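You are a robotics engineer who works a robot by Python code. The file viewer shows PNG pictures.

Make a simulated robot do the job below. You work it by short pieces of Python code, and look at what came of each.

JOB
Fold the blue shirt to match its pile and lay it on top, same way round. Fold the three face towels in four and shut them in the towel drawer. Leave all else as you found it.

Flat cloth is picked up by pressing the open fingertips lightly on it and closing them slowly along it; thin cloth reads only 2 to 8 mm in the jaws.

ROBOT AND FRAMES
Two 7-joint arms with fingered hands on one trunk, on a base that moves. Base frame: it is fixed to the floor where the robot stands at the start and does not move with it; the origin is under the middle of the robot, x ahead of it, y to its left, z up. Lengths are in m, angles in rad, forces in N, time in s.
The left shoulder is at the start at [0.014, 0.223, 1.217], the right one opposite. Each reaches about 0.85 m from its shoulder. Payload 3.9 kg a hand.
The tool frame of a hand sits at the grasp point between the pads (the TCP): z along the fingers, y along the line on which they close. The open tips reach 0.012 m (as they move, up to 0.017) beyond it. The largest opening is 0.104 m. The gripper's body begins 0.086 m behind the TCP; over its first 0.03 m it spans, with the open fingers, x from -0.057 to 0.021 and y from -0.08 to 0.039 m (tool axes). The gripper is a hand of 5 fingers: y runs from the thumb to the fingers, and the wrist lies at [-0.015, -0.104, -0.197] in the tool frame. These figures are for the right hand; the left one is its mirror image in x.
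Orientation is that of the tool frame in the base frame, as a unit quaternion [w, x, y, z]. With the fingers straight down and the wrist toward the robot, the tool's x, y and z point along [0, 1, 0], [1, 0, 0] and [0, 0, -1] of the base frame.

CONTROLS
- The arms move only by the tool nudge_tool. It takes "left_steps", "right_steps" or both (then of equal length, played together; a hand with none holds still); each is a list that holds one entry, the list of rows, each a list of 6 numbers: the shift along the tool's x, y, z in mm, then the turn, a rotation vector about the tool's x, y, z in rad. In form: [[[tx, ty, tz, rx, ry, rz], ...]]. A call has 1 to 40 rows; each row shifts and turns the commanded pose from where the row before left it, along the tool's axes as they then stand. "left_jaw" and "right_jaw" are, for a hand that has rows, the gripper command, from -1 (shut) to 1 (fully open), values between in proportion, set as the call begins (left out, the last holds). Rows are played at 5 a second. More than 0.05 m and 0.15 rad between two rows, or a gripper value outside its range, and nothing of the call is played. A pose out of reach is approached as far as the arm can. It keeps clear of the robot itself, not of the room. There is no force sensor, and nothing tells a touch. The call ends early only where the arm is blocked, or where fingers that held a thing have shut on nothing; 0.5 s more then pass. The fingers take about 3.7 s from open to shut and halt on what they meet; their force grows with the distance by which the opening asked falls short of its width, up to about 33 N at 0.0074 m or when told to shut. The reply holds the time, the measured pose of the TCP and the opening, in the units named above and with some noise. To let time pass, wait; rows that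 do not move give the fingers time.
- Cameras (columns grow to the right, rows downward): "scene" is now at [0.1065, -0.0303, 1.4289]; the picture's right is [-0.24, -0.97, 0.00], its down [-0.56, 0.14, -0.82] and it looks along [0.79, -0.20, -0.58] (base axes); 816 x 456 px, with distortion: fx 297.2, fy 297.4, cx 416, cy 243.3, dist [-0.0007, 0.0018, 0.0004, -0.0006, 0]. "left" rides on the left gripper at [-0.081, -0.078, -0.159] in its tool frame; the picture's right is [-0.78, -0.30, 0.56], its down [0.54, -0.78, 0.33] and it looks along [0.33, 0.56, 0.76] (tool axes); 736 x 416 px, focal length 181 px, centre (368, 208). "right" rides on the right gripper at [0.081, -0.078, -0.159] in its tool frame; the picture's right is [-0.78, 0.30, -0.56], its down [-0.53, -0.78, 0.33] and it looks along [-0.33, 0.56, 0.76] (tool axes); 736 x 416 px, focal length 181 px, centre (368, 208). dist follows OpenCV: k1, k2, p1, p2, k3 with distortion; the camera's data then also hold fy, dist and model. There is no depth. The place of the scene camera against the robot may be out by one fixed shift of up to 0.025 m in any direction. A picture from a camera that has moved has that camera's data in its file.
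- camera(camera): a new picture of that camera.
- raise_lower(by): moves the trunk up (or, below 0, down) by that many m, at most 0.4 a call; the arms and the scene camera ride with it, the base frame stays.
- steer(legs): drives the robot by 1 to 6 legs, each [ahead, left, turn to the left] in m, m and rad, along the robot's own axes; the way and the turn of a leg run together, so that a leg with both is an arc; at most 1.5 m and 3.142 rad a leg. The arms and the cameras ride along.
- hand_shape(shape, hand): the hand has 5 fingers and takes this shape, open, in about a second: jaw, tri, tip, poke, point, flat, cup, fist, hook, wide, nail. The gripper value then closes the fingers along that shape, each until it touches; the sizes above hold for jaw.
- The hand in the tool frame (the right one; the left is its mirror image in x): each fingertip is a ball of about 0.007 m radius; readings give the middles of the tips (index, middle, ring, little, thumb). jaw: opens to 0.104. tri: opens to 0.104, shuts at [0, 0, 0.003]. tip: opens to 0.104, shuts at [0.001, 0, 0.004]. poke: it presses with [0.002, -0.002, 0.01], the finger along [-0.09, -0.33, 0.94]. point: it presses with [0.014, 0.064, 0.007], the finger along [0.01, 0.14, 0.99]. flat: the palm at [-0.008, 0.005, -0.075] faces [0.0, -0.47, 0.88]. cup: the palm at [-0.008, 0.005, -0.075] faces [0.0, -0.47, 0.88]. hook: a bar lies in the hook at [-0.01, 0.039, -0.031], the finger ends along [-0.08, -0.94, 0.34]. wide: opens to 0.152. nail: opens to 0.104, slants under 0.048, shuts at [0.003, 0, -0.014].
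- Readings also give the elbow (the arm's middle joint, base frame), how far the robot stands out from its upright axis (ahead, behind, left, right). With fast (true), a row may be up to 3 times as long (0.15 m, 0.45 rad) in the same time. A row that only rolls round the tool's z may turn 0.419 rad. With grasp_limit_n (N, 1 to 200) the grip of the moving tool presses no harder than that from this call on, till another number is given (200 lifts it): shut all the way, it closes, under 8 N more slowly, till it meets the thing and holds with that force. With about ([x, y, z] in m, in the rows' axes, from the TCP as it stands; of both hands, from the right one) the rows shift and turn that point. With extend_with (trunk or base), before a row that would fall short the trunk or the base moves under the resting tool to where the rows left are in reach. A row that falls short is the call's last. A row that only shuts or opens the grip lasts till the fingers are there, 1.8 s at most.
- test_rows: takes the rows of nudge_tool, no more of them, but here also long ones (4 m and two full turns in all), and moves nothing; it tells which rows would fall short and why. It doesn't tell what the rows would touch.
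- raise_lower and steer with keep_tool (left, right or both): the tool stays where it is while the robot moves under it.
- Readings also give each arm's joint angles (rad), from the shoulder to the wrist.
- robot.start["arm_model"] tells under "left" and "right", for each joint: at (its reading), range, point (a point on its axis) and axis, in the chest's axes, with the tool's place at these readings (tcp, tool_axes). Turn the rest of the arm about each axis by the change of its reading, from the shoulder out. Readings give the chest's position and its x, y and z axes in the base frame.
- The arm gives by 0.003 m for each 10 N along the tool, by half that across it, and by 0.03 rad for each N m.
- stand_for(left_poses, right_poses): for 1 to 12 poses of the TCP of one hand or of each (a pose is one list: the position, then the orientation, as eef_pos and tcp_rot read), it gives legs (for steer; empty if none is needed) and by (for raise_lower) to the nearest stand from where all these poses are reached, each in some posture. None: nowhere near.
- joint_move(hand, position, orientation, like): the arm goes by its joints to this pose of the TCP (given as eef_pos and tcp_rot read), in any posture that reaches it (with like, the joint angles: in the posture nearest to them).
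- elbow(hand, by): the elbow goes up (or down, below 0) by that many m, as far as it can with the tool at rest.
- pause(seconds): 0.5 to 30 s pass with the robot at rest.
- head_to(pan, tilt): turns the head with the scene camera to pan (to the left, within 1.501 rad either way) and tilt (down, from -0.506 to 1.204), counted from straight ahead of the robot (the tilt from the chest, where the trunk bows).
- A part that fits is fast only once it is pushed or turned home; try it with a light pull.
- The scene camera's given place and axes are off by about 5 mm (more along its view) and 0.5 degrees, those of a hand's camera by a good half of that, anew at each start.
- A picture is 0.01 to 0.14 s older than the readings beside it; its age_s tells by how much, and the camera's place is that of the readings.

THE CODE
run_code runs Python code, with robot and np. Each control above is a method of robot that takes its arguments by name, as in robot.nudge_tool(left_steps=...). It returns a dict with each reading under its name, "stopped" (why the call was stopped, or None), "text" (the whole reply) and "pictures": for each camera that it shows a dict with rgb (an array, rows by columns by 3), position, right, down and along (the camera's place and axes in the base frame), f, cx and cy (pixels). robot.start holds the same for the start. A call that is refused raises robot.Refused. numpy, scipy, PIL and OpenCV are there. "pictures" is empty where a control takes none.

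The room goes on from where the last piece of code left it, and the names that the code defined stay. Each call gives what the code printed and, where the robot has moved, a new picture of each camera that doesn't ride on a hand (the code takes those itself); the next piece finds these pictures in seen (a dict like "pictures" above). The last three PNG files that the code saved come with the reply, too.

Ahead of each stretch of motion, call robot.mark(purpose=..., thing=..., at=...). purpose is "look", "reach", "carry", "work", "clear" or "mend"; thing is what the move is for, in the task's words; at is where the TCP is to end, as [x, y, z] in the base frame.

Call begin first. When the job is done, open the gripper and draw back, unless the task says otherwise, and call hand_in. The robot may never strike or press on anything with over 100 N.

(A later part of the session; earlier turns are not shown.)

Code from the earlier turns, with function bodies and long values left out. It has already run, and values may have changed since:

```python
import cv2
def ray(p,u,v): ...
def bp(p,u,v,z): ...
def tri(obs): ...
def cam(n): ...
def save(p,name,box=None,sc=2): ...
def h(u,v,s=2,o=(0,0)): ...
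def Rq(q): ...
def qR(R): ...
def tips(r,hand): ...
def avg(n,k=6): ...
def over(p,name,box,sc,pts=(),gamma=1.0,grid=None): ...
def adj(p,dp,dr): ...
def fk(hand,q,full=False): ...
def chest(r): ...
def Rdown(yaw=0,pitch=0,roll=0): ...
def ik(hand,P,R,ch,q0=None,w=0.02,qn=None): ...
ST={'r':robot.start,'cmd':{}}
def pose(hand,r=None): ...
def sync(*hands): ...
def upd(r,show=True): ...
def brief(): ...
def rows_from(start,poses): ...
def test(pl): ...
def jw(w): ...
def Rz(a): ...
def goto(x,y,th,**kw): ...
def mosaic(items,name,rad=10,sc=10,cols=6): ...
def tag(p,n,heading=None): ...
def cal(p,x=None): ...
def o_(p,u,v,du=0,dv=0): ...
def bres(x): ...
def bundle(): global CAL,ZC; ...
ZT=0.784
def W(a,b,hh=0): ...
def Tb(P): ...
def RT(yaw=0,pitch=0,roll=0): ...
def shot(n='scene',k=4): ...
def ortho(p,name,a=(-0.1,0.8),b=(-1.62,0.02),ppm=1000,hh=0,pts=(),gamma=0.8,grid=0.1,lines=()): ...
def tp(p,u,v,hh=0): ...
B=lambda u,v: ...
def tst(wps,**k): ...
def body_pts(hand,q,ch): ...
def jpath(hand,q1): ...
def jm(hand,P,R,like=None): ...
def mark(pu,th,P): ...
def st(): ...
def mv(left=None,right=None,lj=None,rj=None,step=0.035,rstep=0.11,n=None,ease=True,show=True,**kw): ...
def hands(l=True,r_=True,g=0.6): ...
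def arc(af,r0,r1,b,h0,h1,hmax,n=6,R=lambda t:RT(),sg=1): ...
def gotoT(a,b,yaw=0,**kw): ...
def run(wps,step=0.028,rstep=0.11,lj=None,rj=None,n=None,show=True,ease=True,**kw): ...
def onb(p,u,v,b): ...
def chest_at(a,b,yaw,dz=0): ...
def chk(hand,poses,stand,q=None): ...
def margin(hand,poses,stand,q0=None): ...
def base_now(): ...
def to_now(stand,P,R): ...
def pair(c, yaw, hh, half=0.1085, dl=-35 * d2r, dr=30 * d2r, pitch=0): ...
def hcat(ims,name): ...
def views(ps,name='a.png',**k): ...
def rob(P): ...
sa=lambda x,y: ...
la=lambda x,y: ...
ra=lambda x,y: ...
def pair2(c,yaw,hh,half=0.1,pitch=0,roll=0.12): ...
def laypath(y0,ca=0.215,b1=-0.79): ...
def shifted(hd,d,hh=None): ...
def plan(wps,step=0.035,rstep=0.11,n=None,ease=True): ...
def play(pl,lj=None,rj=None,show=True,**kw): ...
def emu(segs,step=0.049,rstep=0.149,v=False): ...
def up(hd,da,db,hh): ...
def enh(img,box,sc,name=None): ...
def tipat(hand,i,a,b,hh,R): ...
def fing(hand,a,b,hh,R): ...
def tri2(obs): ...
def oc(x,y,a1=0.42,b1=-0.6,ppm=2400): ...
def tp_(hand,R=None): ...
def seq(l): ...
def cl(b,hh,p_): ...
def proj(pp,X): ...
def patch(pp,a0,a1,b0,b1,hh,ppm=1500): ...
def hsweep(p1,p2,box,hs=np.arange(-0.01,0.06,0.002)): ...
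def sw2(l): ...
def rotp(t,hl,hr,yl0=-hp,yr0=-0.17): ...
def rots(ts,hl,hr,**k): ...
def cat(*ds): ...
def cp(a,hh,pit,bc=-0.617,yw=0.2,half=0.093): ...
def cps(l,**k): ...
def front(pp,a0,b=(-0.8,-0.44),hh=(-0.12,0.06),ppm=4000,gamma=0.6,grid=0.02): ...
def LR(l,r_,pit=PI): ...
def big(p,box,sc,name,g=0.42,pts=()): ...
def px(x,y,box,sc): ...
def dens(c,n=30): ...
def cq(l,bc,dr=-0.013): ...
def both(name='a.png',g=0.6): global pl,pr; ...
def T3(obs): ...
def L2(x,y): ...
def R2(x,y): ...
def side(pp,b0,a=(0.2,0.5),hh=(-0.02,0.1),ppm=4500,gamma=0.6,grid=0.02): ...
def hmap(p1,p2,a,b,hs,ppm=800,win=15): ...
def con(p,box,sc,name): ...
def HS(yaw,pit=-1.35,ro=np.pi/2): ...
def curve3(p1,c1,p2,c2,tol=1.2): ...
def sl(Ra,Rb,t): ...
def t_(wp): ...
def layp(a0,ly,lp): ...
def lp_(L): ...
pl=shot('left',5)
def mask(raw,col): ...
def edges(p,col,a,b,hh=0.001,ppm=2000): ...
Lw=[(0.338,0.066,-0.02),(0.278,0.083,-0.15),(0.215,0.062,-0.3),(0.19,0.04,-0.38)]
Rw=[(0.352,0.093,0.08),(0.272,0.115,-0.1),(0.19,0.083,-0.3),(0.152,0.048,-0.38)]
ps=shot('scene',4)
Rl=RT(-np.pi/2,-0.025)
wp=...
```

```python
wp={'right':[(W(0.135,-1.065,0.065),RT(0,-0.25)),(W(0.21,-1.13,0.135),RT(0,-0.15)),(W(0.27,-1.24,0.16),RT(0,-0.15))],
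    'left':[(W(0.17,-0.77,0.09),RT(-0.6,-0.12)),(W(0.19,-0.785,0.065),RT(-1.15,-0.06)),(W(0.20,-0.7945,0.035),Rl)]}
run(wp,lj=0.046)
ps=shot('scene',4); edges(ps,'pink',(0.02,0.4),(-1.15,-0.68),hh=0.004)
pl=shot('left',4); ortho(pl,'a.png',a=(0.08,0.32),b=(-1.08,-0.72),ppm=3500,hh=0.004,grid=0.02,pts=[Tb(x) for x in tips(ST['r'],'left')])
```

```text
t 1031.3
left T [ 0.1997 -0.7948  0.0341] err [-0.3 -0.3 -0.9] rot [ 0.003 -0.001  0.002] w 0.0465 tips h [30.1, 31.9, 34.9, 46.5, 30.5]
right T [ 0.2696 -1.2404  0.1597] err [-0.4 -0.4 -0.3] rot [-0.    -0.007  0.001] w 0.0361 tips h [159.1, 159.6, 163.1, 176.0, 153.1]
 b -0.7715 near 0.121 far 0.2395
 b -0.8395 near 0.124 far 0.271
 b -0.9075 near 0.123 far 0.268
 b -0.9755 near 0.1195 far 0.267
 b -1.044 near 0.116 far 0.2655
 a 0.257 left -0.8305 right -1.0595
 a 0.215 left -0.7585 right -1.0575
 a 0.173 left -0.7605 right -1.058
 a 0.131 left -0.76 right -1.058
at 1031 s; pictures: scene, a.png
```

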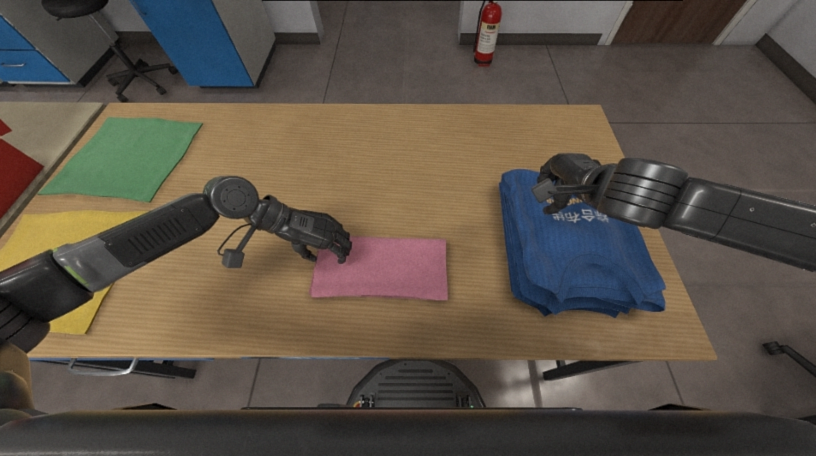

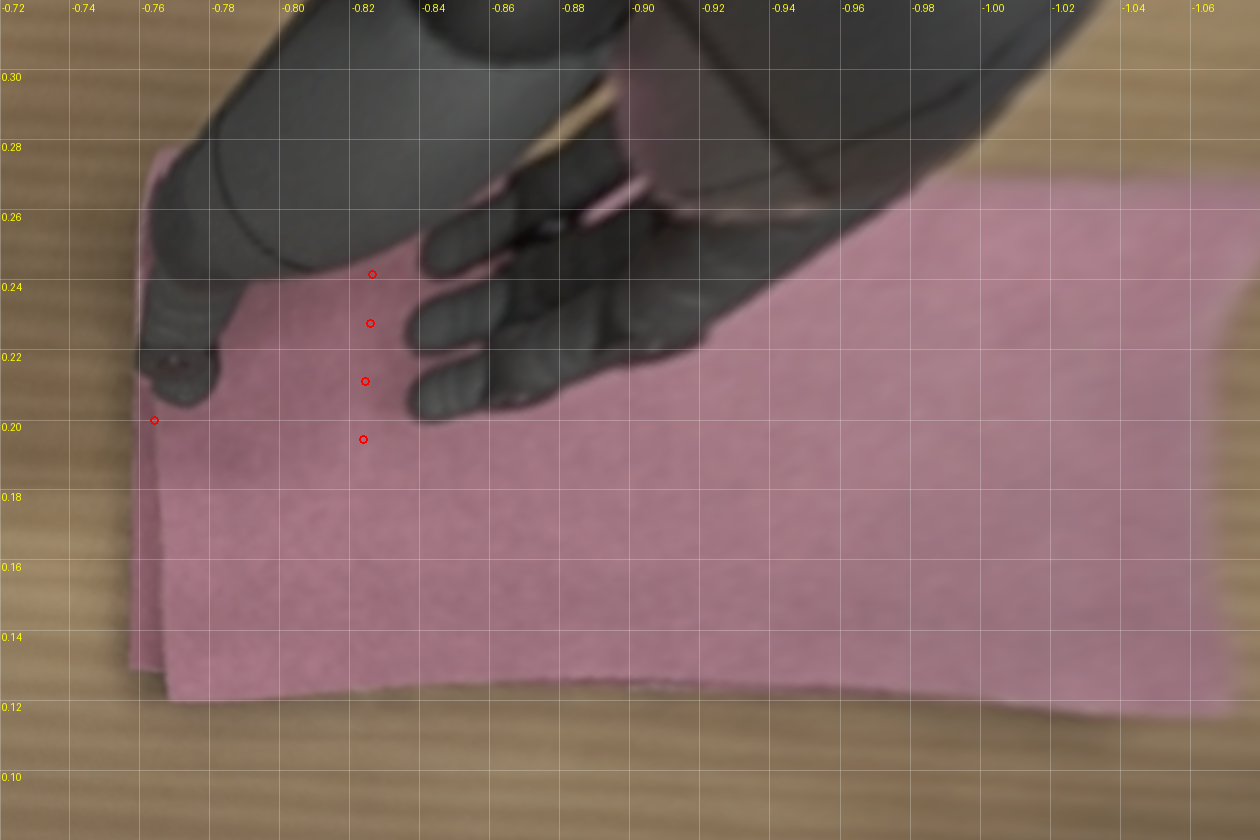

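```python
mv(left=[(W(0.20,-0.7965,0.0105),Rl)],n=3)
mv(left=[(W(0.20,-0.8125,0.0105),Rl)],n=10,ease=False,lj=0)
mark('work','pink face towel',W(0.197,-1.002,0.032))
run({'left':[(W(0.20,-0.822,0.045),RT(-np.pi/2,0.0)),(W(0.199,-0.845,0.072),RT(-np.pi/2,0.06))]},step=0.012)
hands(r_=False); ps=shot('scene',4); over(ps,'a.png',(270,190,470,320),6,[],0.8)
```

```text
t 1032.4
left T [ 0.1998 -0.7966  0.0125] err [-0.2 -0.1  2. ] rot [ 0.003 -0.003  0.002] w 0.0468 tips h [8.5, 10.3, 13.4, 25.0, 8.9]
right T [ 0.2689 -1.2402  0.16  ] err [-1.1 -0.2 -0. ] rot [-0.    -0.007  0.001] w 0.0361 tips h [159.4, 159.9, 163.4, 176.3, 153.4]
t 1035.0
left T [ 0.2    -0.8138  0.0134] err [ 0.  -1.3  2.9] rot [ 0.003 -0.007  0.002] w 0.001 tips h [9.1, 9.8, 13.9, 25.0, 9.4]
right T [ 0.2689 -1.2398  0.1601] err [-1.1  0.2  0.1] rot [-0.    -0.007  0.001] w 0.0361 tips h [159.5, 160.0, 163.5, 176.4, 153.5]
t 1037.2
left T [ 0.1983 -0.8453  0.0718] err [-0.7 -0.3 -0.2] rot [-0.002 -0.004 -0.003] w 0.0 tips h [67.0, 67.1, 70.4, 83.2, 69.8]
right T [ 0.2696 -1.2399  0.1599] err [-0.4  0.1 -0.1] rot [-0.    -0.007  0.001] w 0.0361 tips h [159.3, 159.8, 163.3, 176.2, 153.3]
at 1037 s; pictures: scene, h.png, a.png
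```

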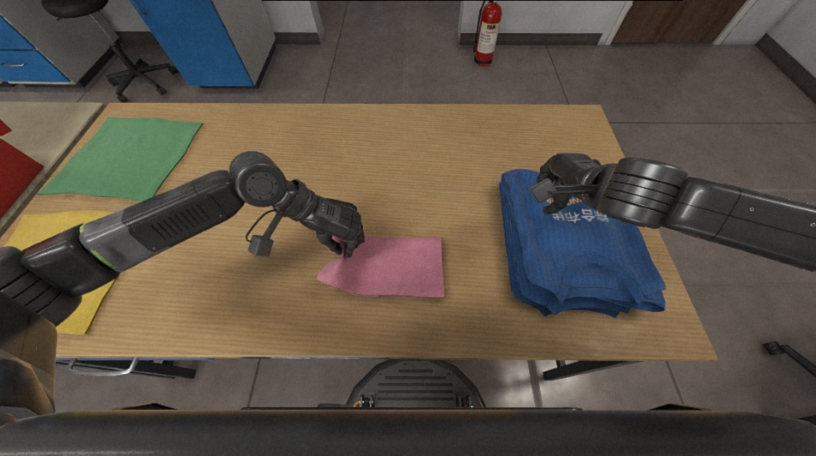

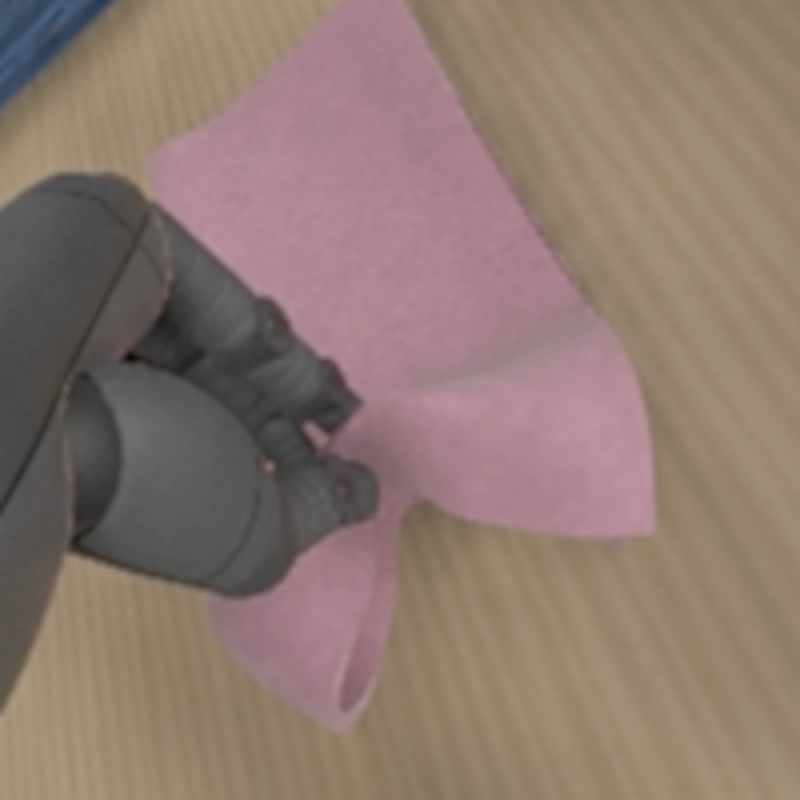

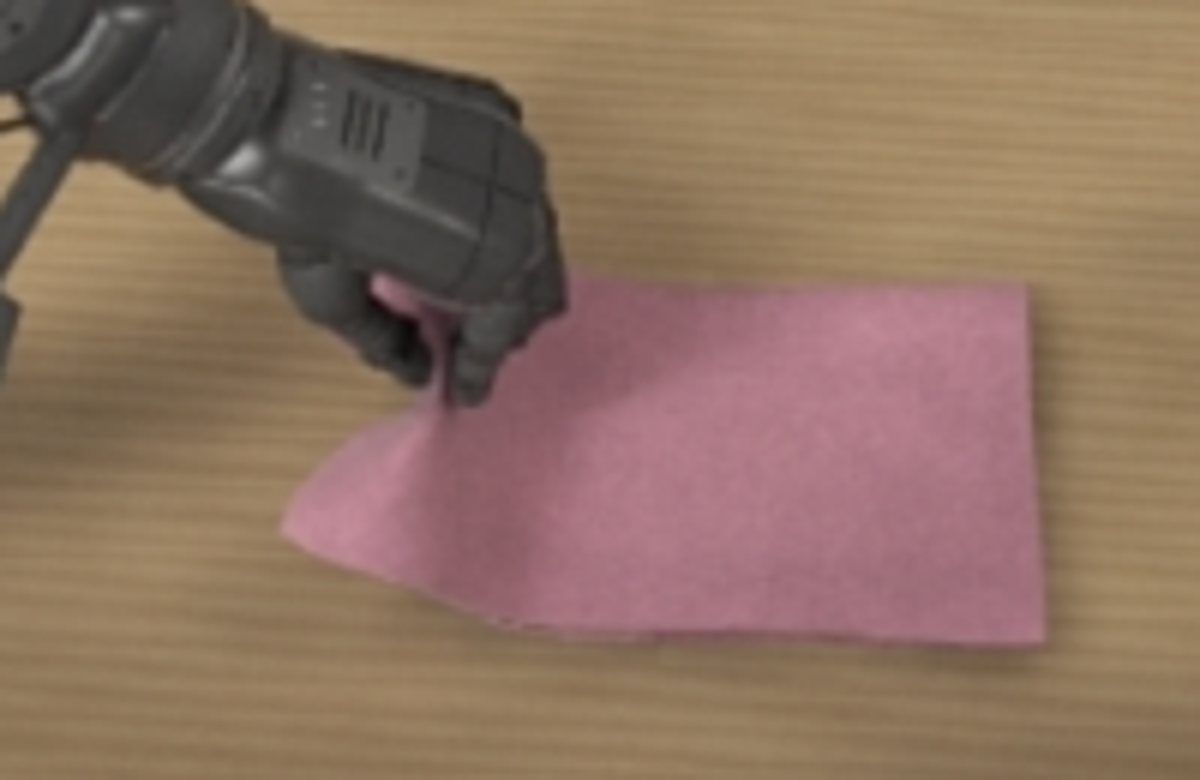

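```python
Y=-np.pi/2
wp={'left':[(W(0.198,-0.895,0.092),RT(Y,0.3)),(W(0.196,-0.95,0.075),RT(Y,0.6))]}
w2={'left':[(W(0.196,-0.99,0.042),RT(Y,0.8)),(W(0.196,-1.04,0.09),RT(Y,0.7))]}
print(t_(cat(wp,w2)))
run(wp,step=0.014,rstep=0.08)
ps=shot('scene',4); over(ps,'a.png',(310,190,510,320),6,[],0.8); both('b.png',0.8)
```

```text
(12, 'every row is in reach')
t 1040.1
left T [ 0.1958 -0.9507  0.0741] err [-0.2 -0.7 -0.9] rot [ 0.001 -0.006 -0.003] w 0.0 tips h [68.6, 69.2, 73.0, 83.4, 79.2]
right T [ 0.2699 -1.2402  0.1597] err [-0.1 -0.2 -0.3] rot [-0.    -0.004  0.001] w 0.0361 tips h [159.0, 159.6, 163.0, 175.9, 153.2]
at 1040 s; pictures: scene, a.png, b.png
```

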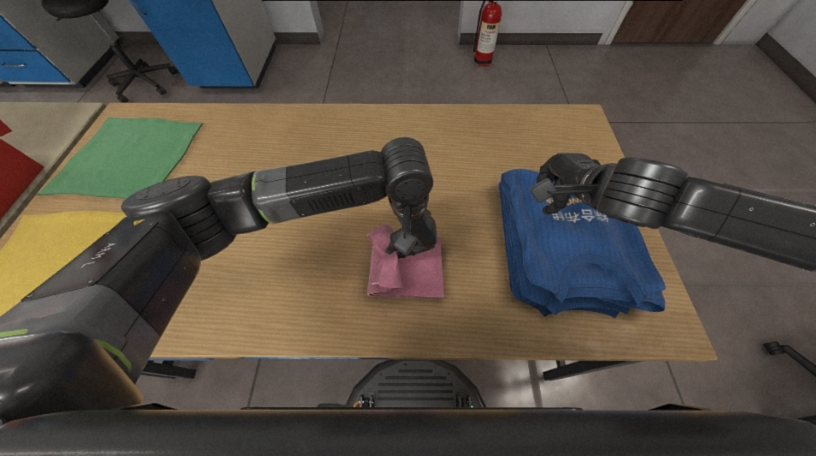

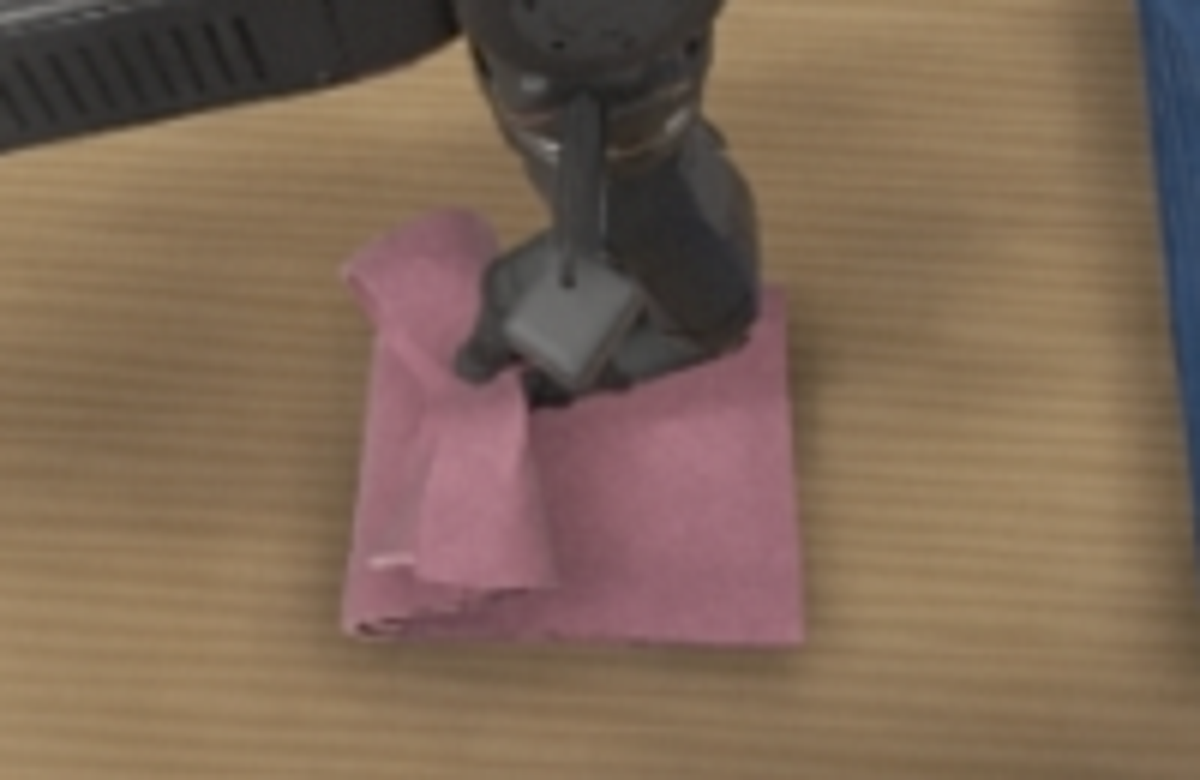

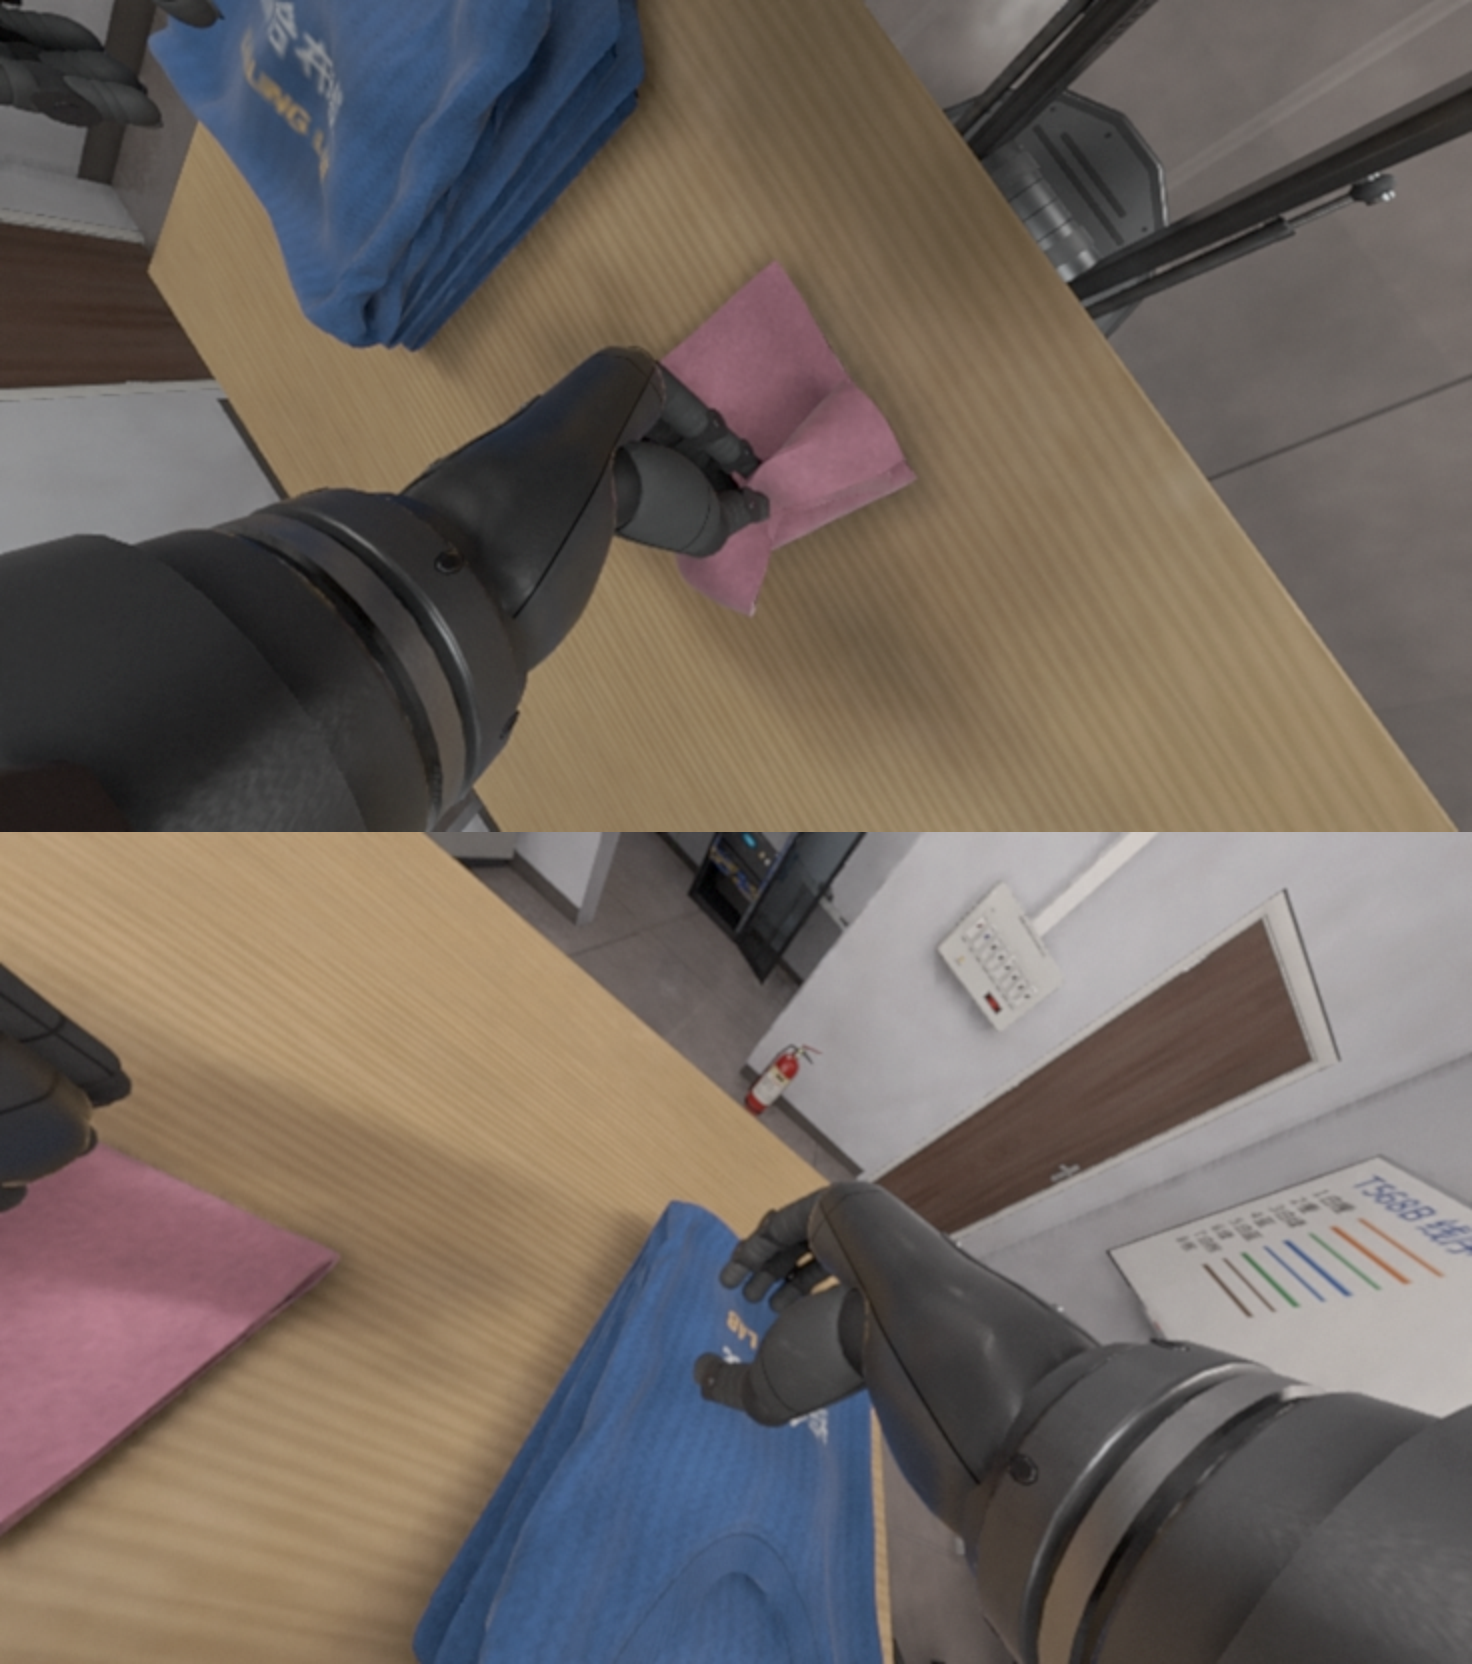

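```python
run({'left':[(W(0.195,-0.988,0.048),RT(Y,0.8))]},step=0.012,show=False)
ps=shot('scene',3); edges(ps,'pink',(0.02,0.4),(-1.15,-0.78),hh=0.01)
mark('clear','pink face towel',W(0.195,-1.06,0.11))
run({'left':[(W(0.195,-1.000,0.05),RT(Y,0.8))]},n=4,lj=0.04,ease=False,show=False)
run({'left':[(W(0.195,-1.04,0.075),RT(Y,0.7)),(W(0.20,-1.05,0.125),RT(Y+0.15,0.45))]},step=0.018)
ps=shot('scene',4); over(ps,'a.png',(310,190,510,320),6,[],0.8); hands(r_=False)
```

```text
b -0.914 near 0.122 far 0.2695
 b -0.944 near 0.123 far 0.2795
 b -0.974 near 0.1215 far 0.2675
 b -1.004 near 0.12 far 0.202
 b -1.0345 near 0.119 far 0.2055
 a 0.271 left -0.931 right -0.9725
 a 0.2255 left -0.9005 right -0.9765
 a 0.18 left -0.9005 right -1.049
 a 0.1345 left -0.899 right -1.05
t 1044.9
left T [ 0.1991 -1.0507  0.1251] err [-0.9 -0.7  0.1] rot [-0.004 -0.004 -0.001] w 0.04 tips h [109.7, 109.6, 113.5, 123.5, 134.1]
right T [ 0.2699 -1.2403  0.1596] err [-0.1 -0.3 -0.4] rot [-0.    -0.004  0.001] w 0.0361 tips h [158.9, 159.5, 162.9, 175.8, 153.1]
at 1045 s; pictures: scene, a.png, h.png
```

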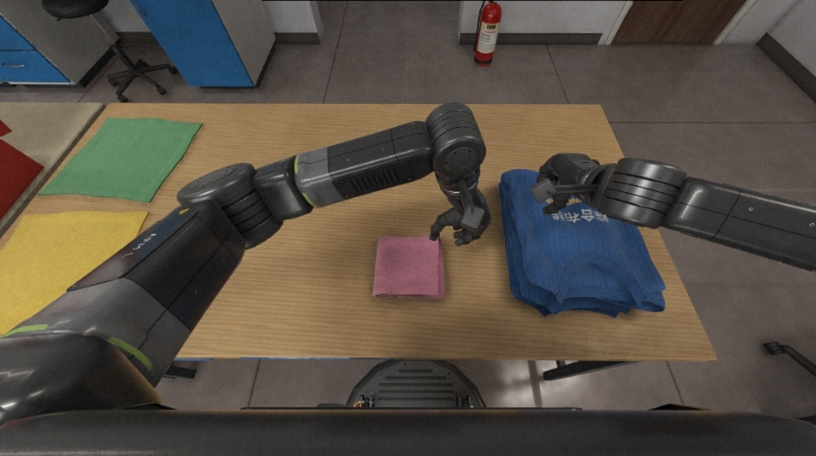

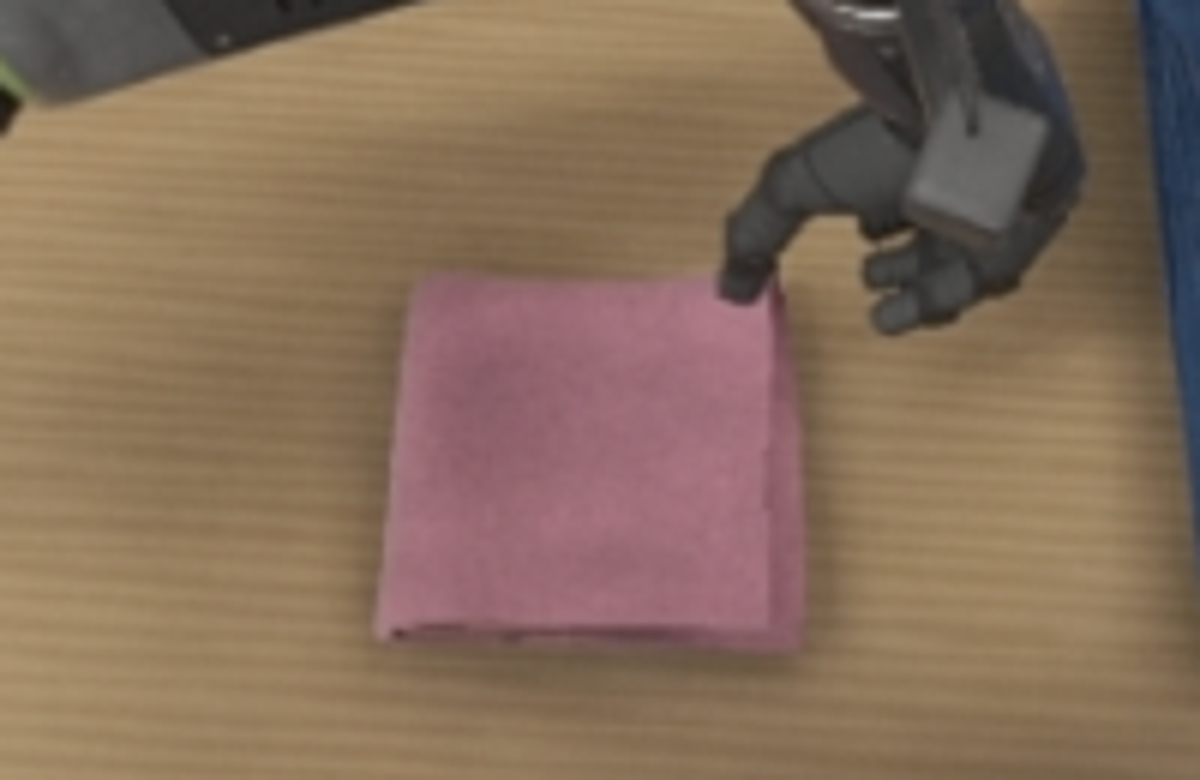

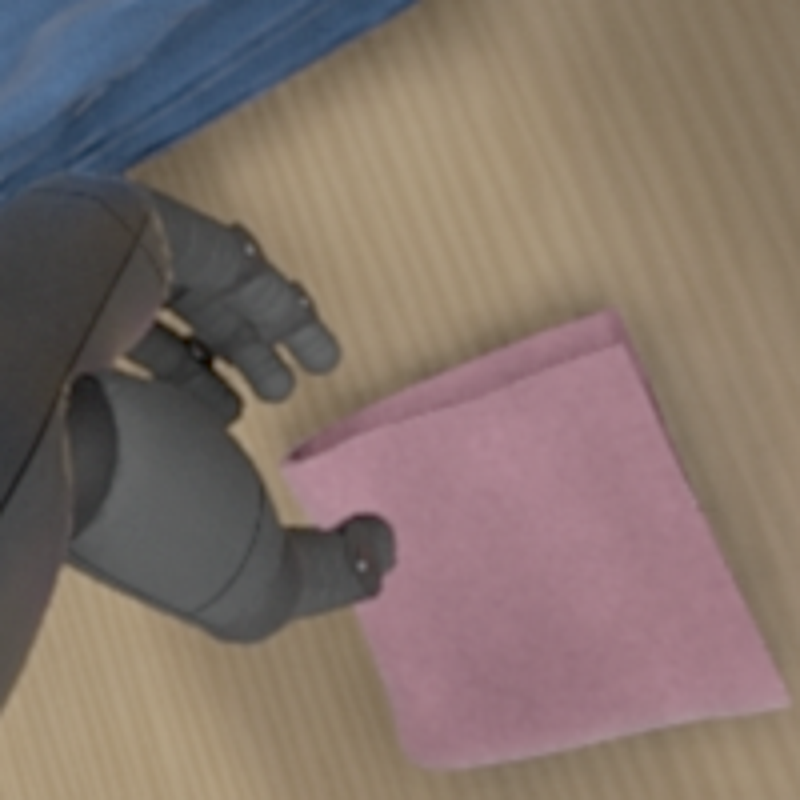

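```python
mark('reach','yellow face towel',W(0.30,-0.05,0.12))
wp={'left':[(W(0.24,-0.95,0.14),RT(-0.9,0.15)),(W(0.32,-0.80,0.14),RT(-0.1,-0.1))],
    'right':[(W(0.30,-1.20,0.155),RT(0,-0.12)),(W(0.33,-1.10,0.14),RT(0,-0.1))]}
run(wp,lj=0.046,rj=0.046,show=False)
gotoT(-0.25,-0.36,0); sync(); st()
ps=shot('scene',6); over(ps,'a.png',(60,20,480,380),3.4,[],0.8,grid=20)
both('b.png',0.8)
```

```text
t 1053.1 stopped None base [0.421, -0.5284, -0.057] chest [0.3925, -0.5275, 1.2195] out [0.56, 0.35, 0.53, 0.48]
  left [0.9117, -0.3694, 0.9239] w 0.045 err [0. 0. 0.] q [0.777, 0.829, -0.937, 2.037, 0.522, -1.297, 0.902] el [0.626, -0.087, 1.059]
  right [0.9043, -0.6692, 0.9243] w 0.0442 err [0. 0. 0.] q [1.187, 0.672, -1.45, 1.965, 0.51, -1.368, 1.356] el [0.656, -0.955, 1.118]
robot T [-0.2479 -0.3551] 0.0024999999999999953
left T [ 0.2325 -0.1672  0.1399] err [0. 0. 0.] rot [0. 0. 0.] w 0.045 tips h [139.2, 138.8, 142.7, 155.5, 133.2]
right T [ 0.2429 -0.4669  0.1403] err [0. 0. 0.] rot [0. 0. 0.] w 0.0442 tips h [139.2, 139.7, 143.3, 155.5, 134.5]
at 1053 s; pictures: scene, a.png, b.png
```

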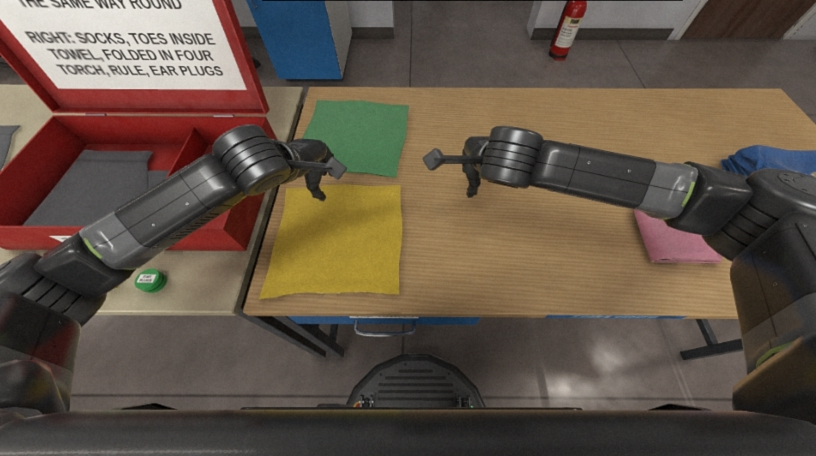

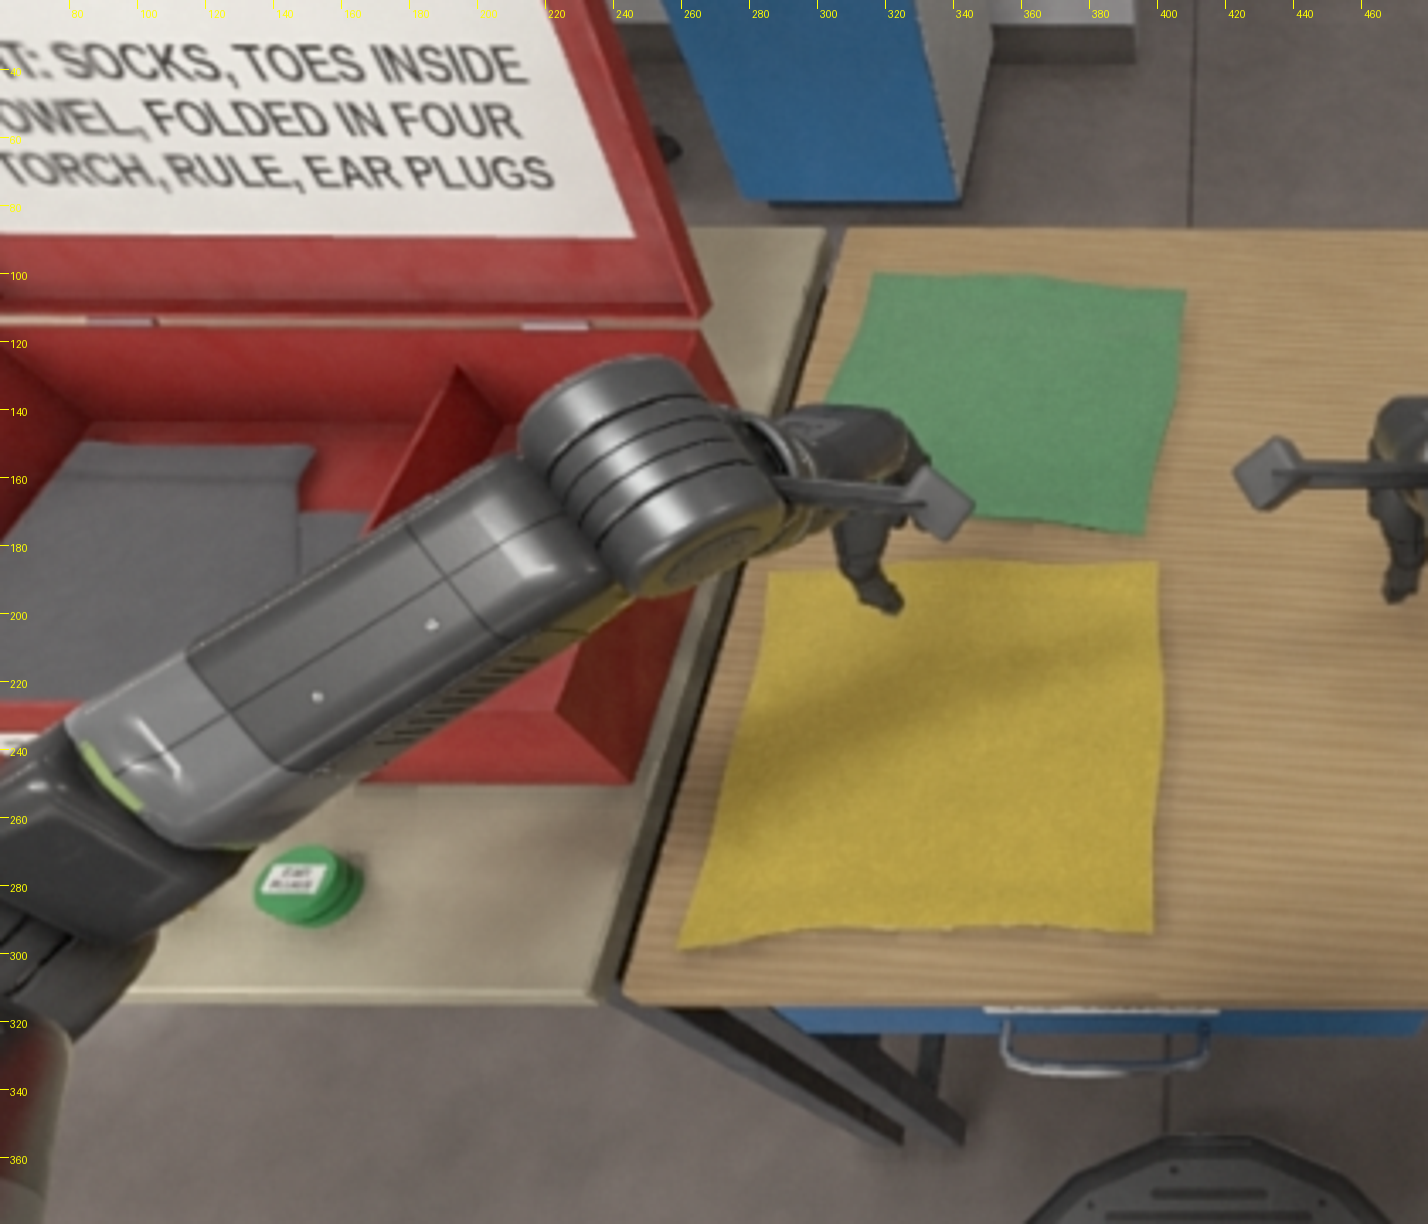

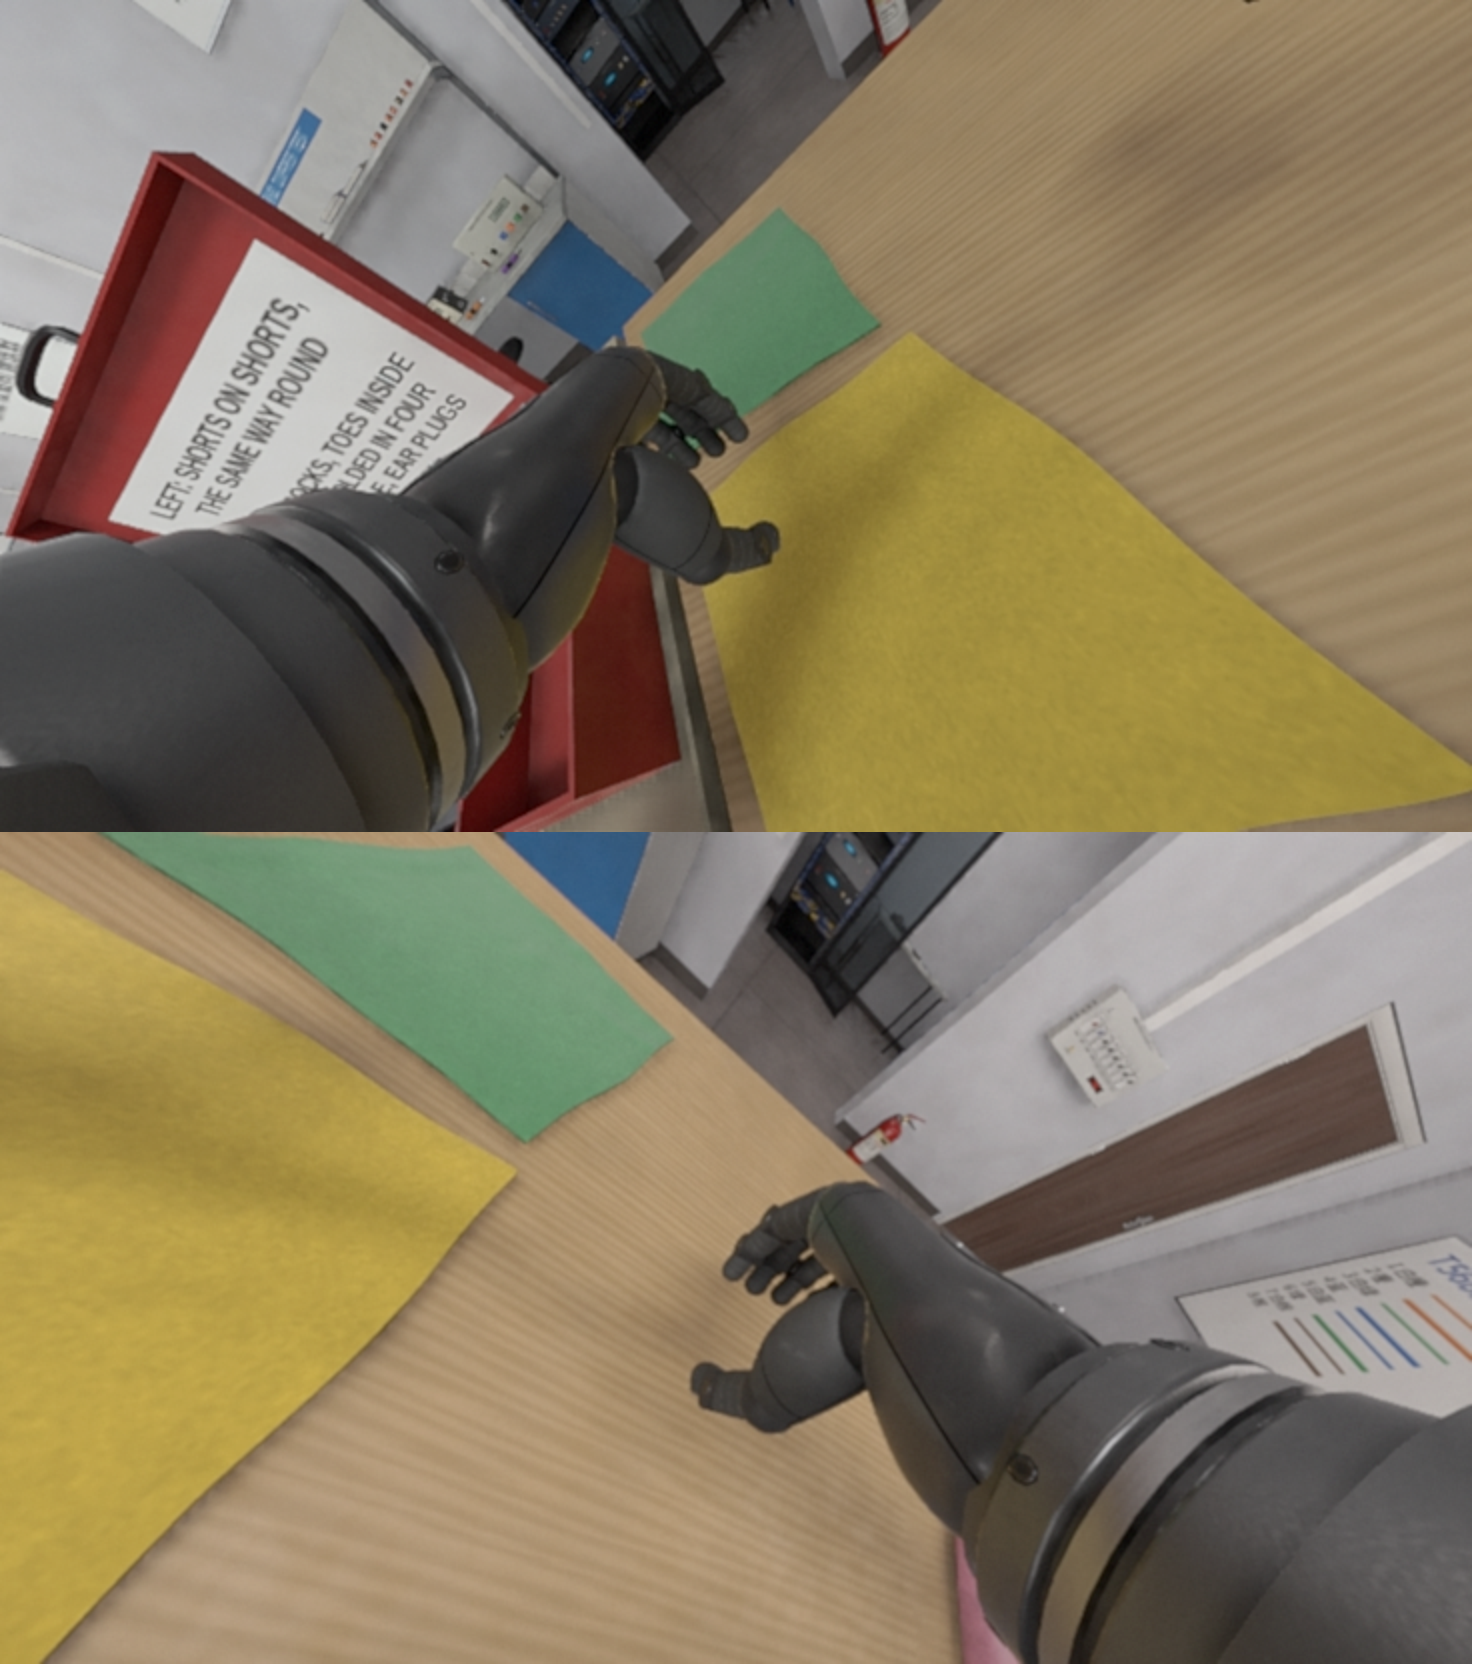

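```python
print('box bottom',T3([(ps,246,250),L2(681,761)]),'top',T3([(ps,222.7,228.5),L2(574,795)]))
print('lid top',T3([(pl,80,76.5),(ps,208,-2)]))
ortho(ps,'a.png',a=(-0.08,0.78),b=(-0.55,0.2),ppm=1400,hh=0.001,grid=0.05)
edges(ps,'yellow',(0.0,0.37),(-0.4,0.005))
def onp(p,u,v,hh=0.001):
    d=ray(p,u,v); o=np.array(p['position']); return np.round(Tb(o+d*(ZT+hh-o[2])/d[2]),4)
print('Y',[onp(ps,*q) for q in[(259,298.5),(398.5,294),(400,184.5),(285,187.5)]],onp(*R2(518,1170)),onp(*L2(912,333)))
print('G',[onp(ps,*q) for q in[(396,176.5),(408.5,105),(316.5,99.5)]],onp(*R2(528,1141)),onp(*L2(880,325)))
print('hinge',onp(ps,265,115,0.08))
print('yellow far right h',T3([(ps,400,184.5),R2(518,1170),L2(912,333)]))
```

```text
box bottom (array([0.147, 0.039, 0.004]), [[0.2, 0.2], [-0.3, -0.1]]) top (array([0.149, 0.043, 0.094]), [[-0.1, -0.1], [0.2, 0.1]])
lid top (array([ 0.426, -0.032,  0.387]), [[-12.7, 17.6], [13.3, -3.6]])
 b -0.0285 near 0.0325 far 0.3335
 b -0.098 near 0.046 far 0.3355
 b -0.1675 near 0.0465 far 0.347
 b -0.237 near 0.049 far 0.3415
 b -0.3065 near 0.0435 far 0.345
 a 0.3325 left -0.0165 right -0.312
 a 0.2375 left -0.0235 right -0.319
 a 0.1425 left -0.021 right -0.3185
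 a 0.0475 left -0.0205 right -0.3185
Y [array([ 0.0307, -0.0204,  0.001 ]), array([ 0.0424, -0.32  ,  0.001 ]), array([ 0.3479, -0.3134,  0.001 ]), array([ 0.3359, -0.0088,  0.001 ])] [ 0.3454 -0.3129  0.001 ] [ 0.3445 -0.3138  0.001 ]
G [array([ 0.3758, -0.3016,  0.001 ]), array([ 0.6766, -0.3302,  0.001 ]), array([ 0.7024, -0.0304,  0.001 ])] [ 0.3763 -0.3022  0.001 ] [ 0.3752 -0.301   0.001 ]
hinge [0.5227 0.0566 0.08  ]
yellow far right h (array([ 0.344, -0.314,  0.004]), [[-0.0, 0.5], [0.0, -0.2], [-0.3, -0.6]])
at 1053 s; pictures: a.png
```

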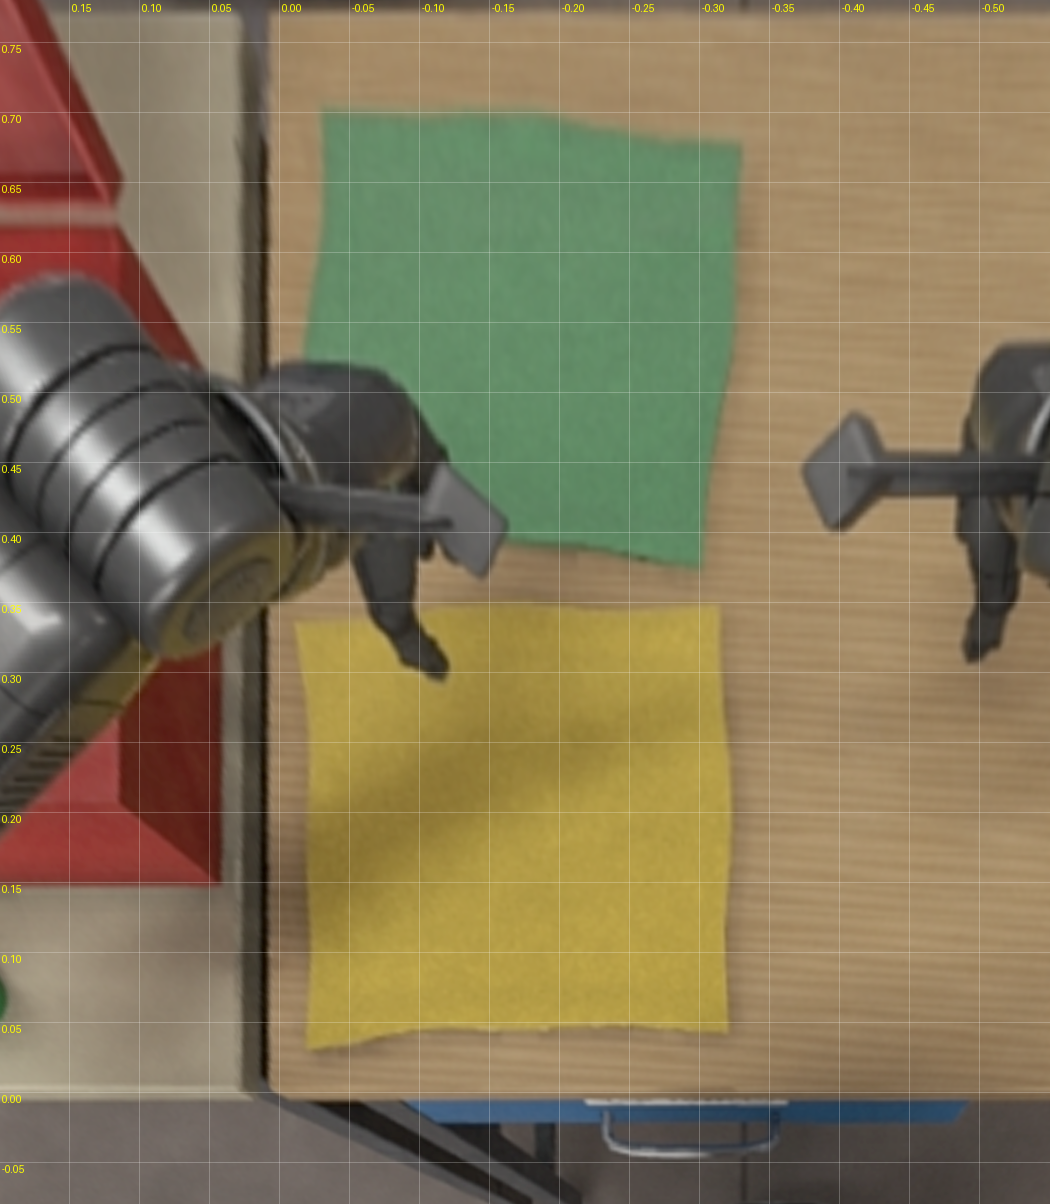

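```python
Sn=(-0.2479,-0.3551,0.0025)
R0p=RT(0,-0.025)
bl,br=-0.042,-0.288
wp={'left':[(W(0.275,-0.085,0.10),RT(-0.03,-0.05)),(W(0.2995,bl,0.045),R0p),(W(0.2995,bl,0.025),R0p)],
    'right':[(W(0.285,-0.35,0.10),RT(0,-0.05)),(W(0.31,br,0.045),R0p),(W(0.31,br,0.025),R0p)]}
fold={'left':[(W(0.25,bl,0.07),RT(0,-0.1)),(W(0.19,bl,0.085),RT(0,-0.3)),(W(0.09,bl,0.045),RT(0,-0.7)),(W(0.04,bl,0.08),RT(0,-0.6))],'right':[(W(0.26,br,0.07),RT(0,-0.1)),(W(0.2,br,0.085),RT(0,-0.3)),(W(0.095,br,0.045),RT(0,-0.7)),(W(0.045,br,0.08),RT(0,-0.6))]}
print(emu([(Sn,cat(wp,fold))]))
mark('reach','yellow face towel',W(0.305,-0.165,0.008))
run(wp,step=0.025); brief()
print('elbow T',Tb(ST['r']['left_elbow']))
both('b.png',0.8)
```

```text
(12, 'every row is in reach')
t 1055.7
left T [ 0.2996 -0.0418  0.0246] err [ 0.1  0.2 -0.4] rot [-0.003 -0.002 -0.006] w 0.045 tips h [21.8, 21.4, 25.1, 37.6, 20.1]
right T [ 0.3104 -0.288   0.0247] err [ 0.4  0.  -0.3] rot [-0.001  0.001  0.   ] w 0.0442 tips h [21.2, 21.6, 25.4, 37.4, 21.4]
t 1055.7 stopped None base [0.421, -0.5283, -0.057] chest [0.3932, -0.5261, 1.2203] out [0.63, 0.34, 0.54, 0.28]
  left [0.9862, -0.2482, 0.8086] w 0.045 err [ 0.1  0.2 -0.4] q [0.696, 0.836, -0.915, 1.494, 0.641, -0.883, 0.649] el [0.612, -0.085, 1.049]
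  right [0.9823, -0.4946, 0.8087] w 0.0442 err [ 0.4  0.  -0.3] q [1.094, 0.01, -1.517, 1.093, 0.45, -1.148, 1.318] el [0.709, -0.753, 1.067]
elbow T [-0.0836  0.0989  0.265 ]
at 1056 s; pictures: scene, b.png
```

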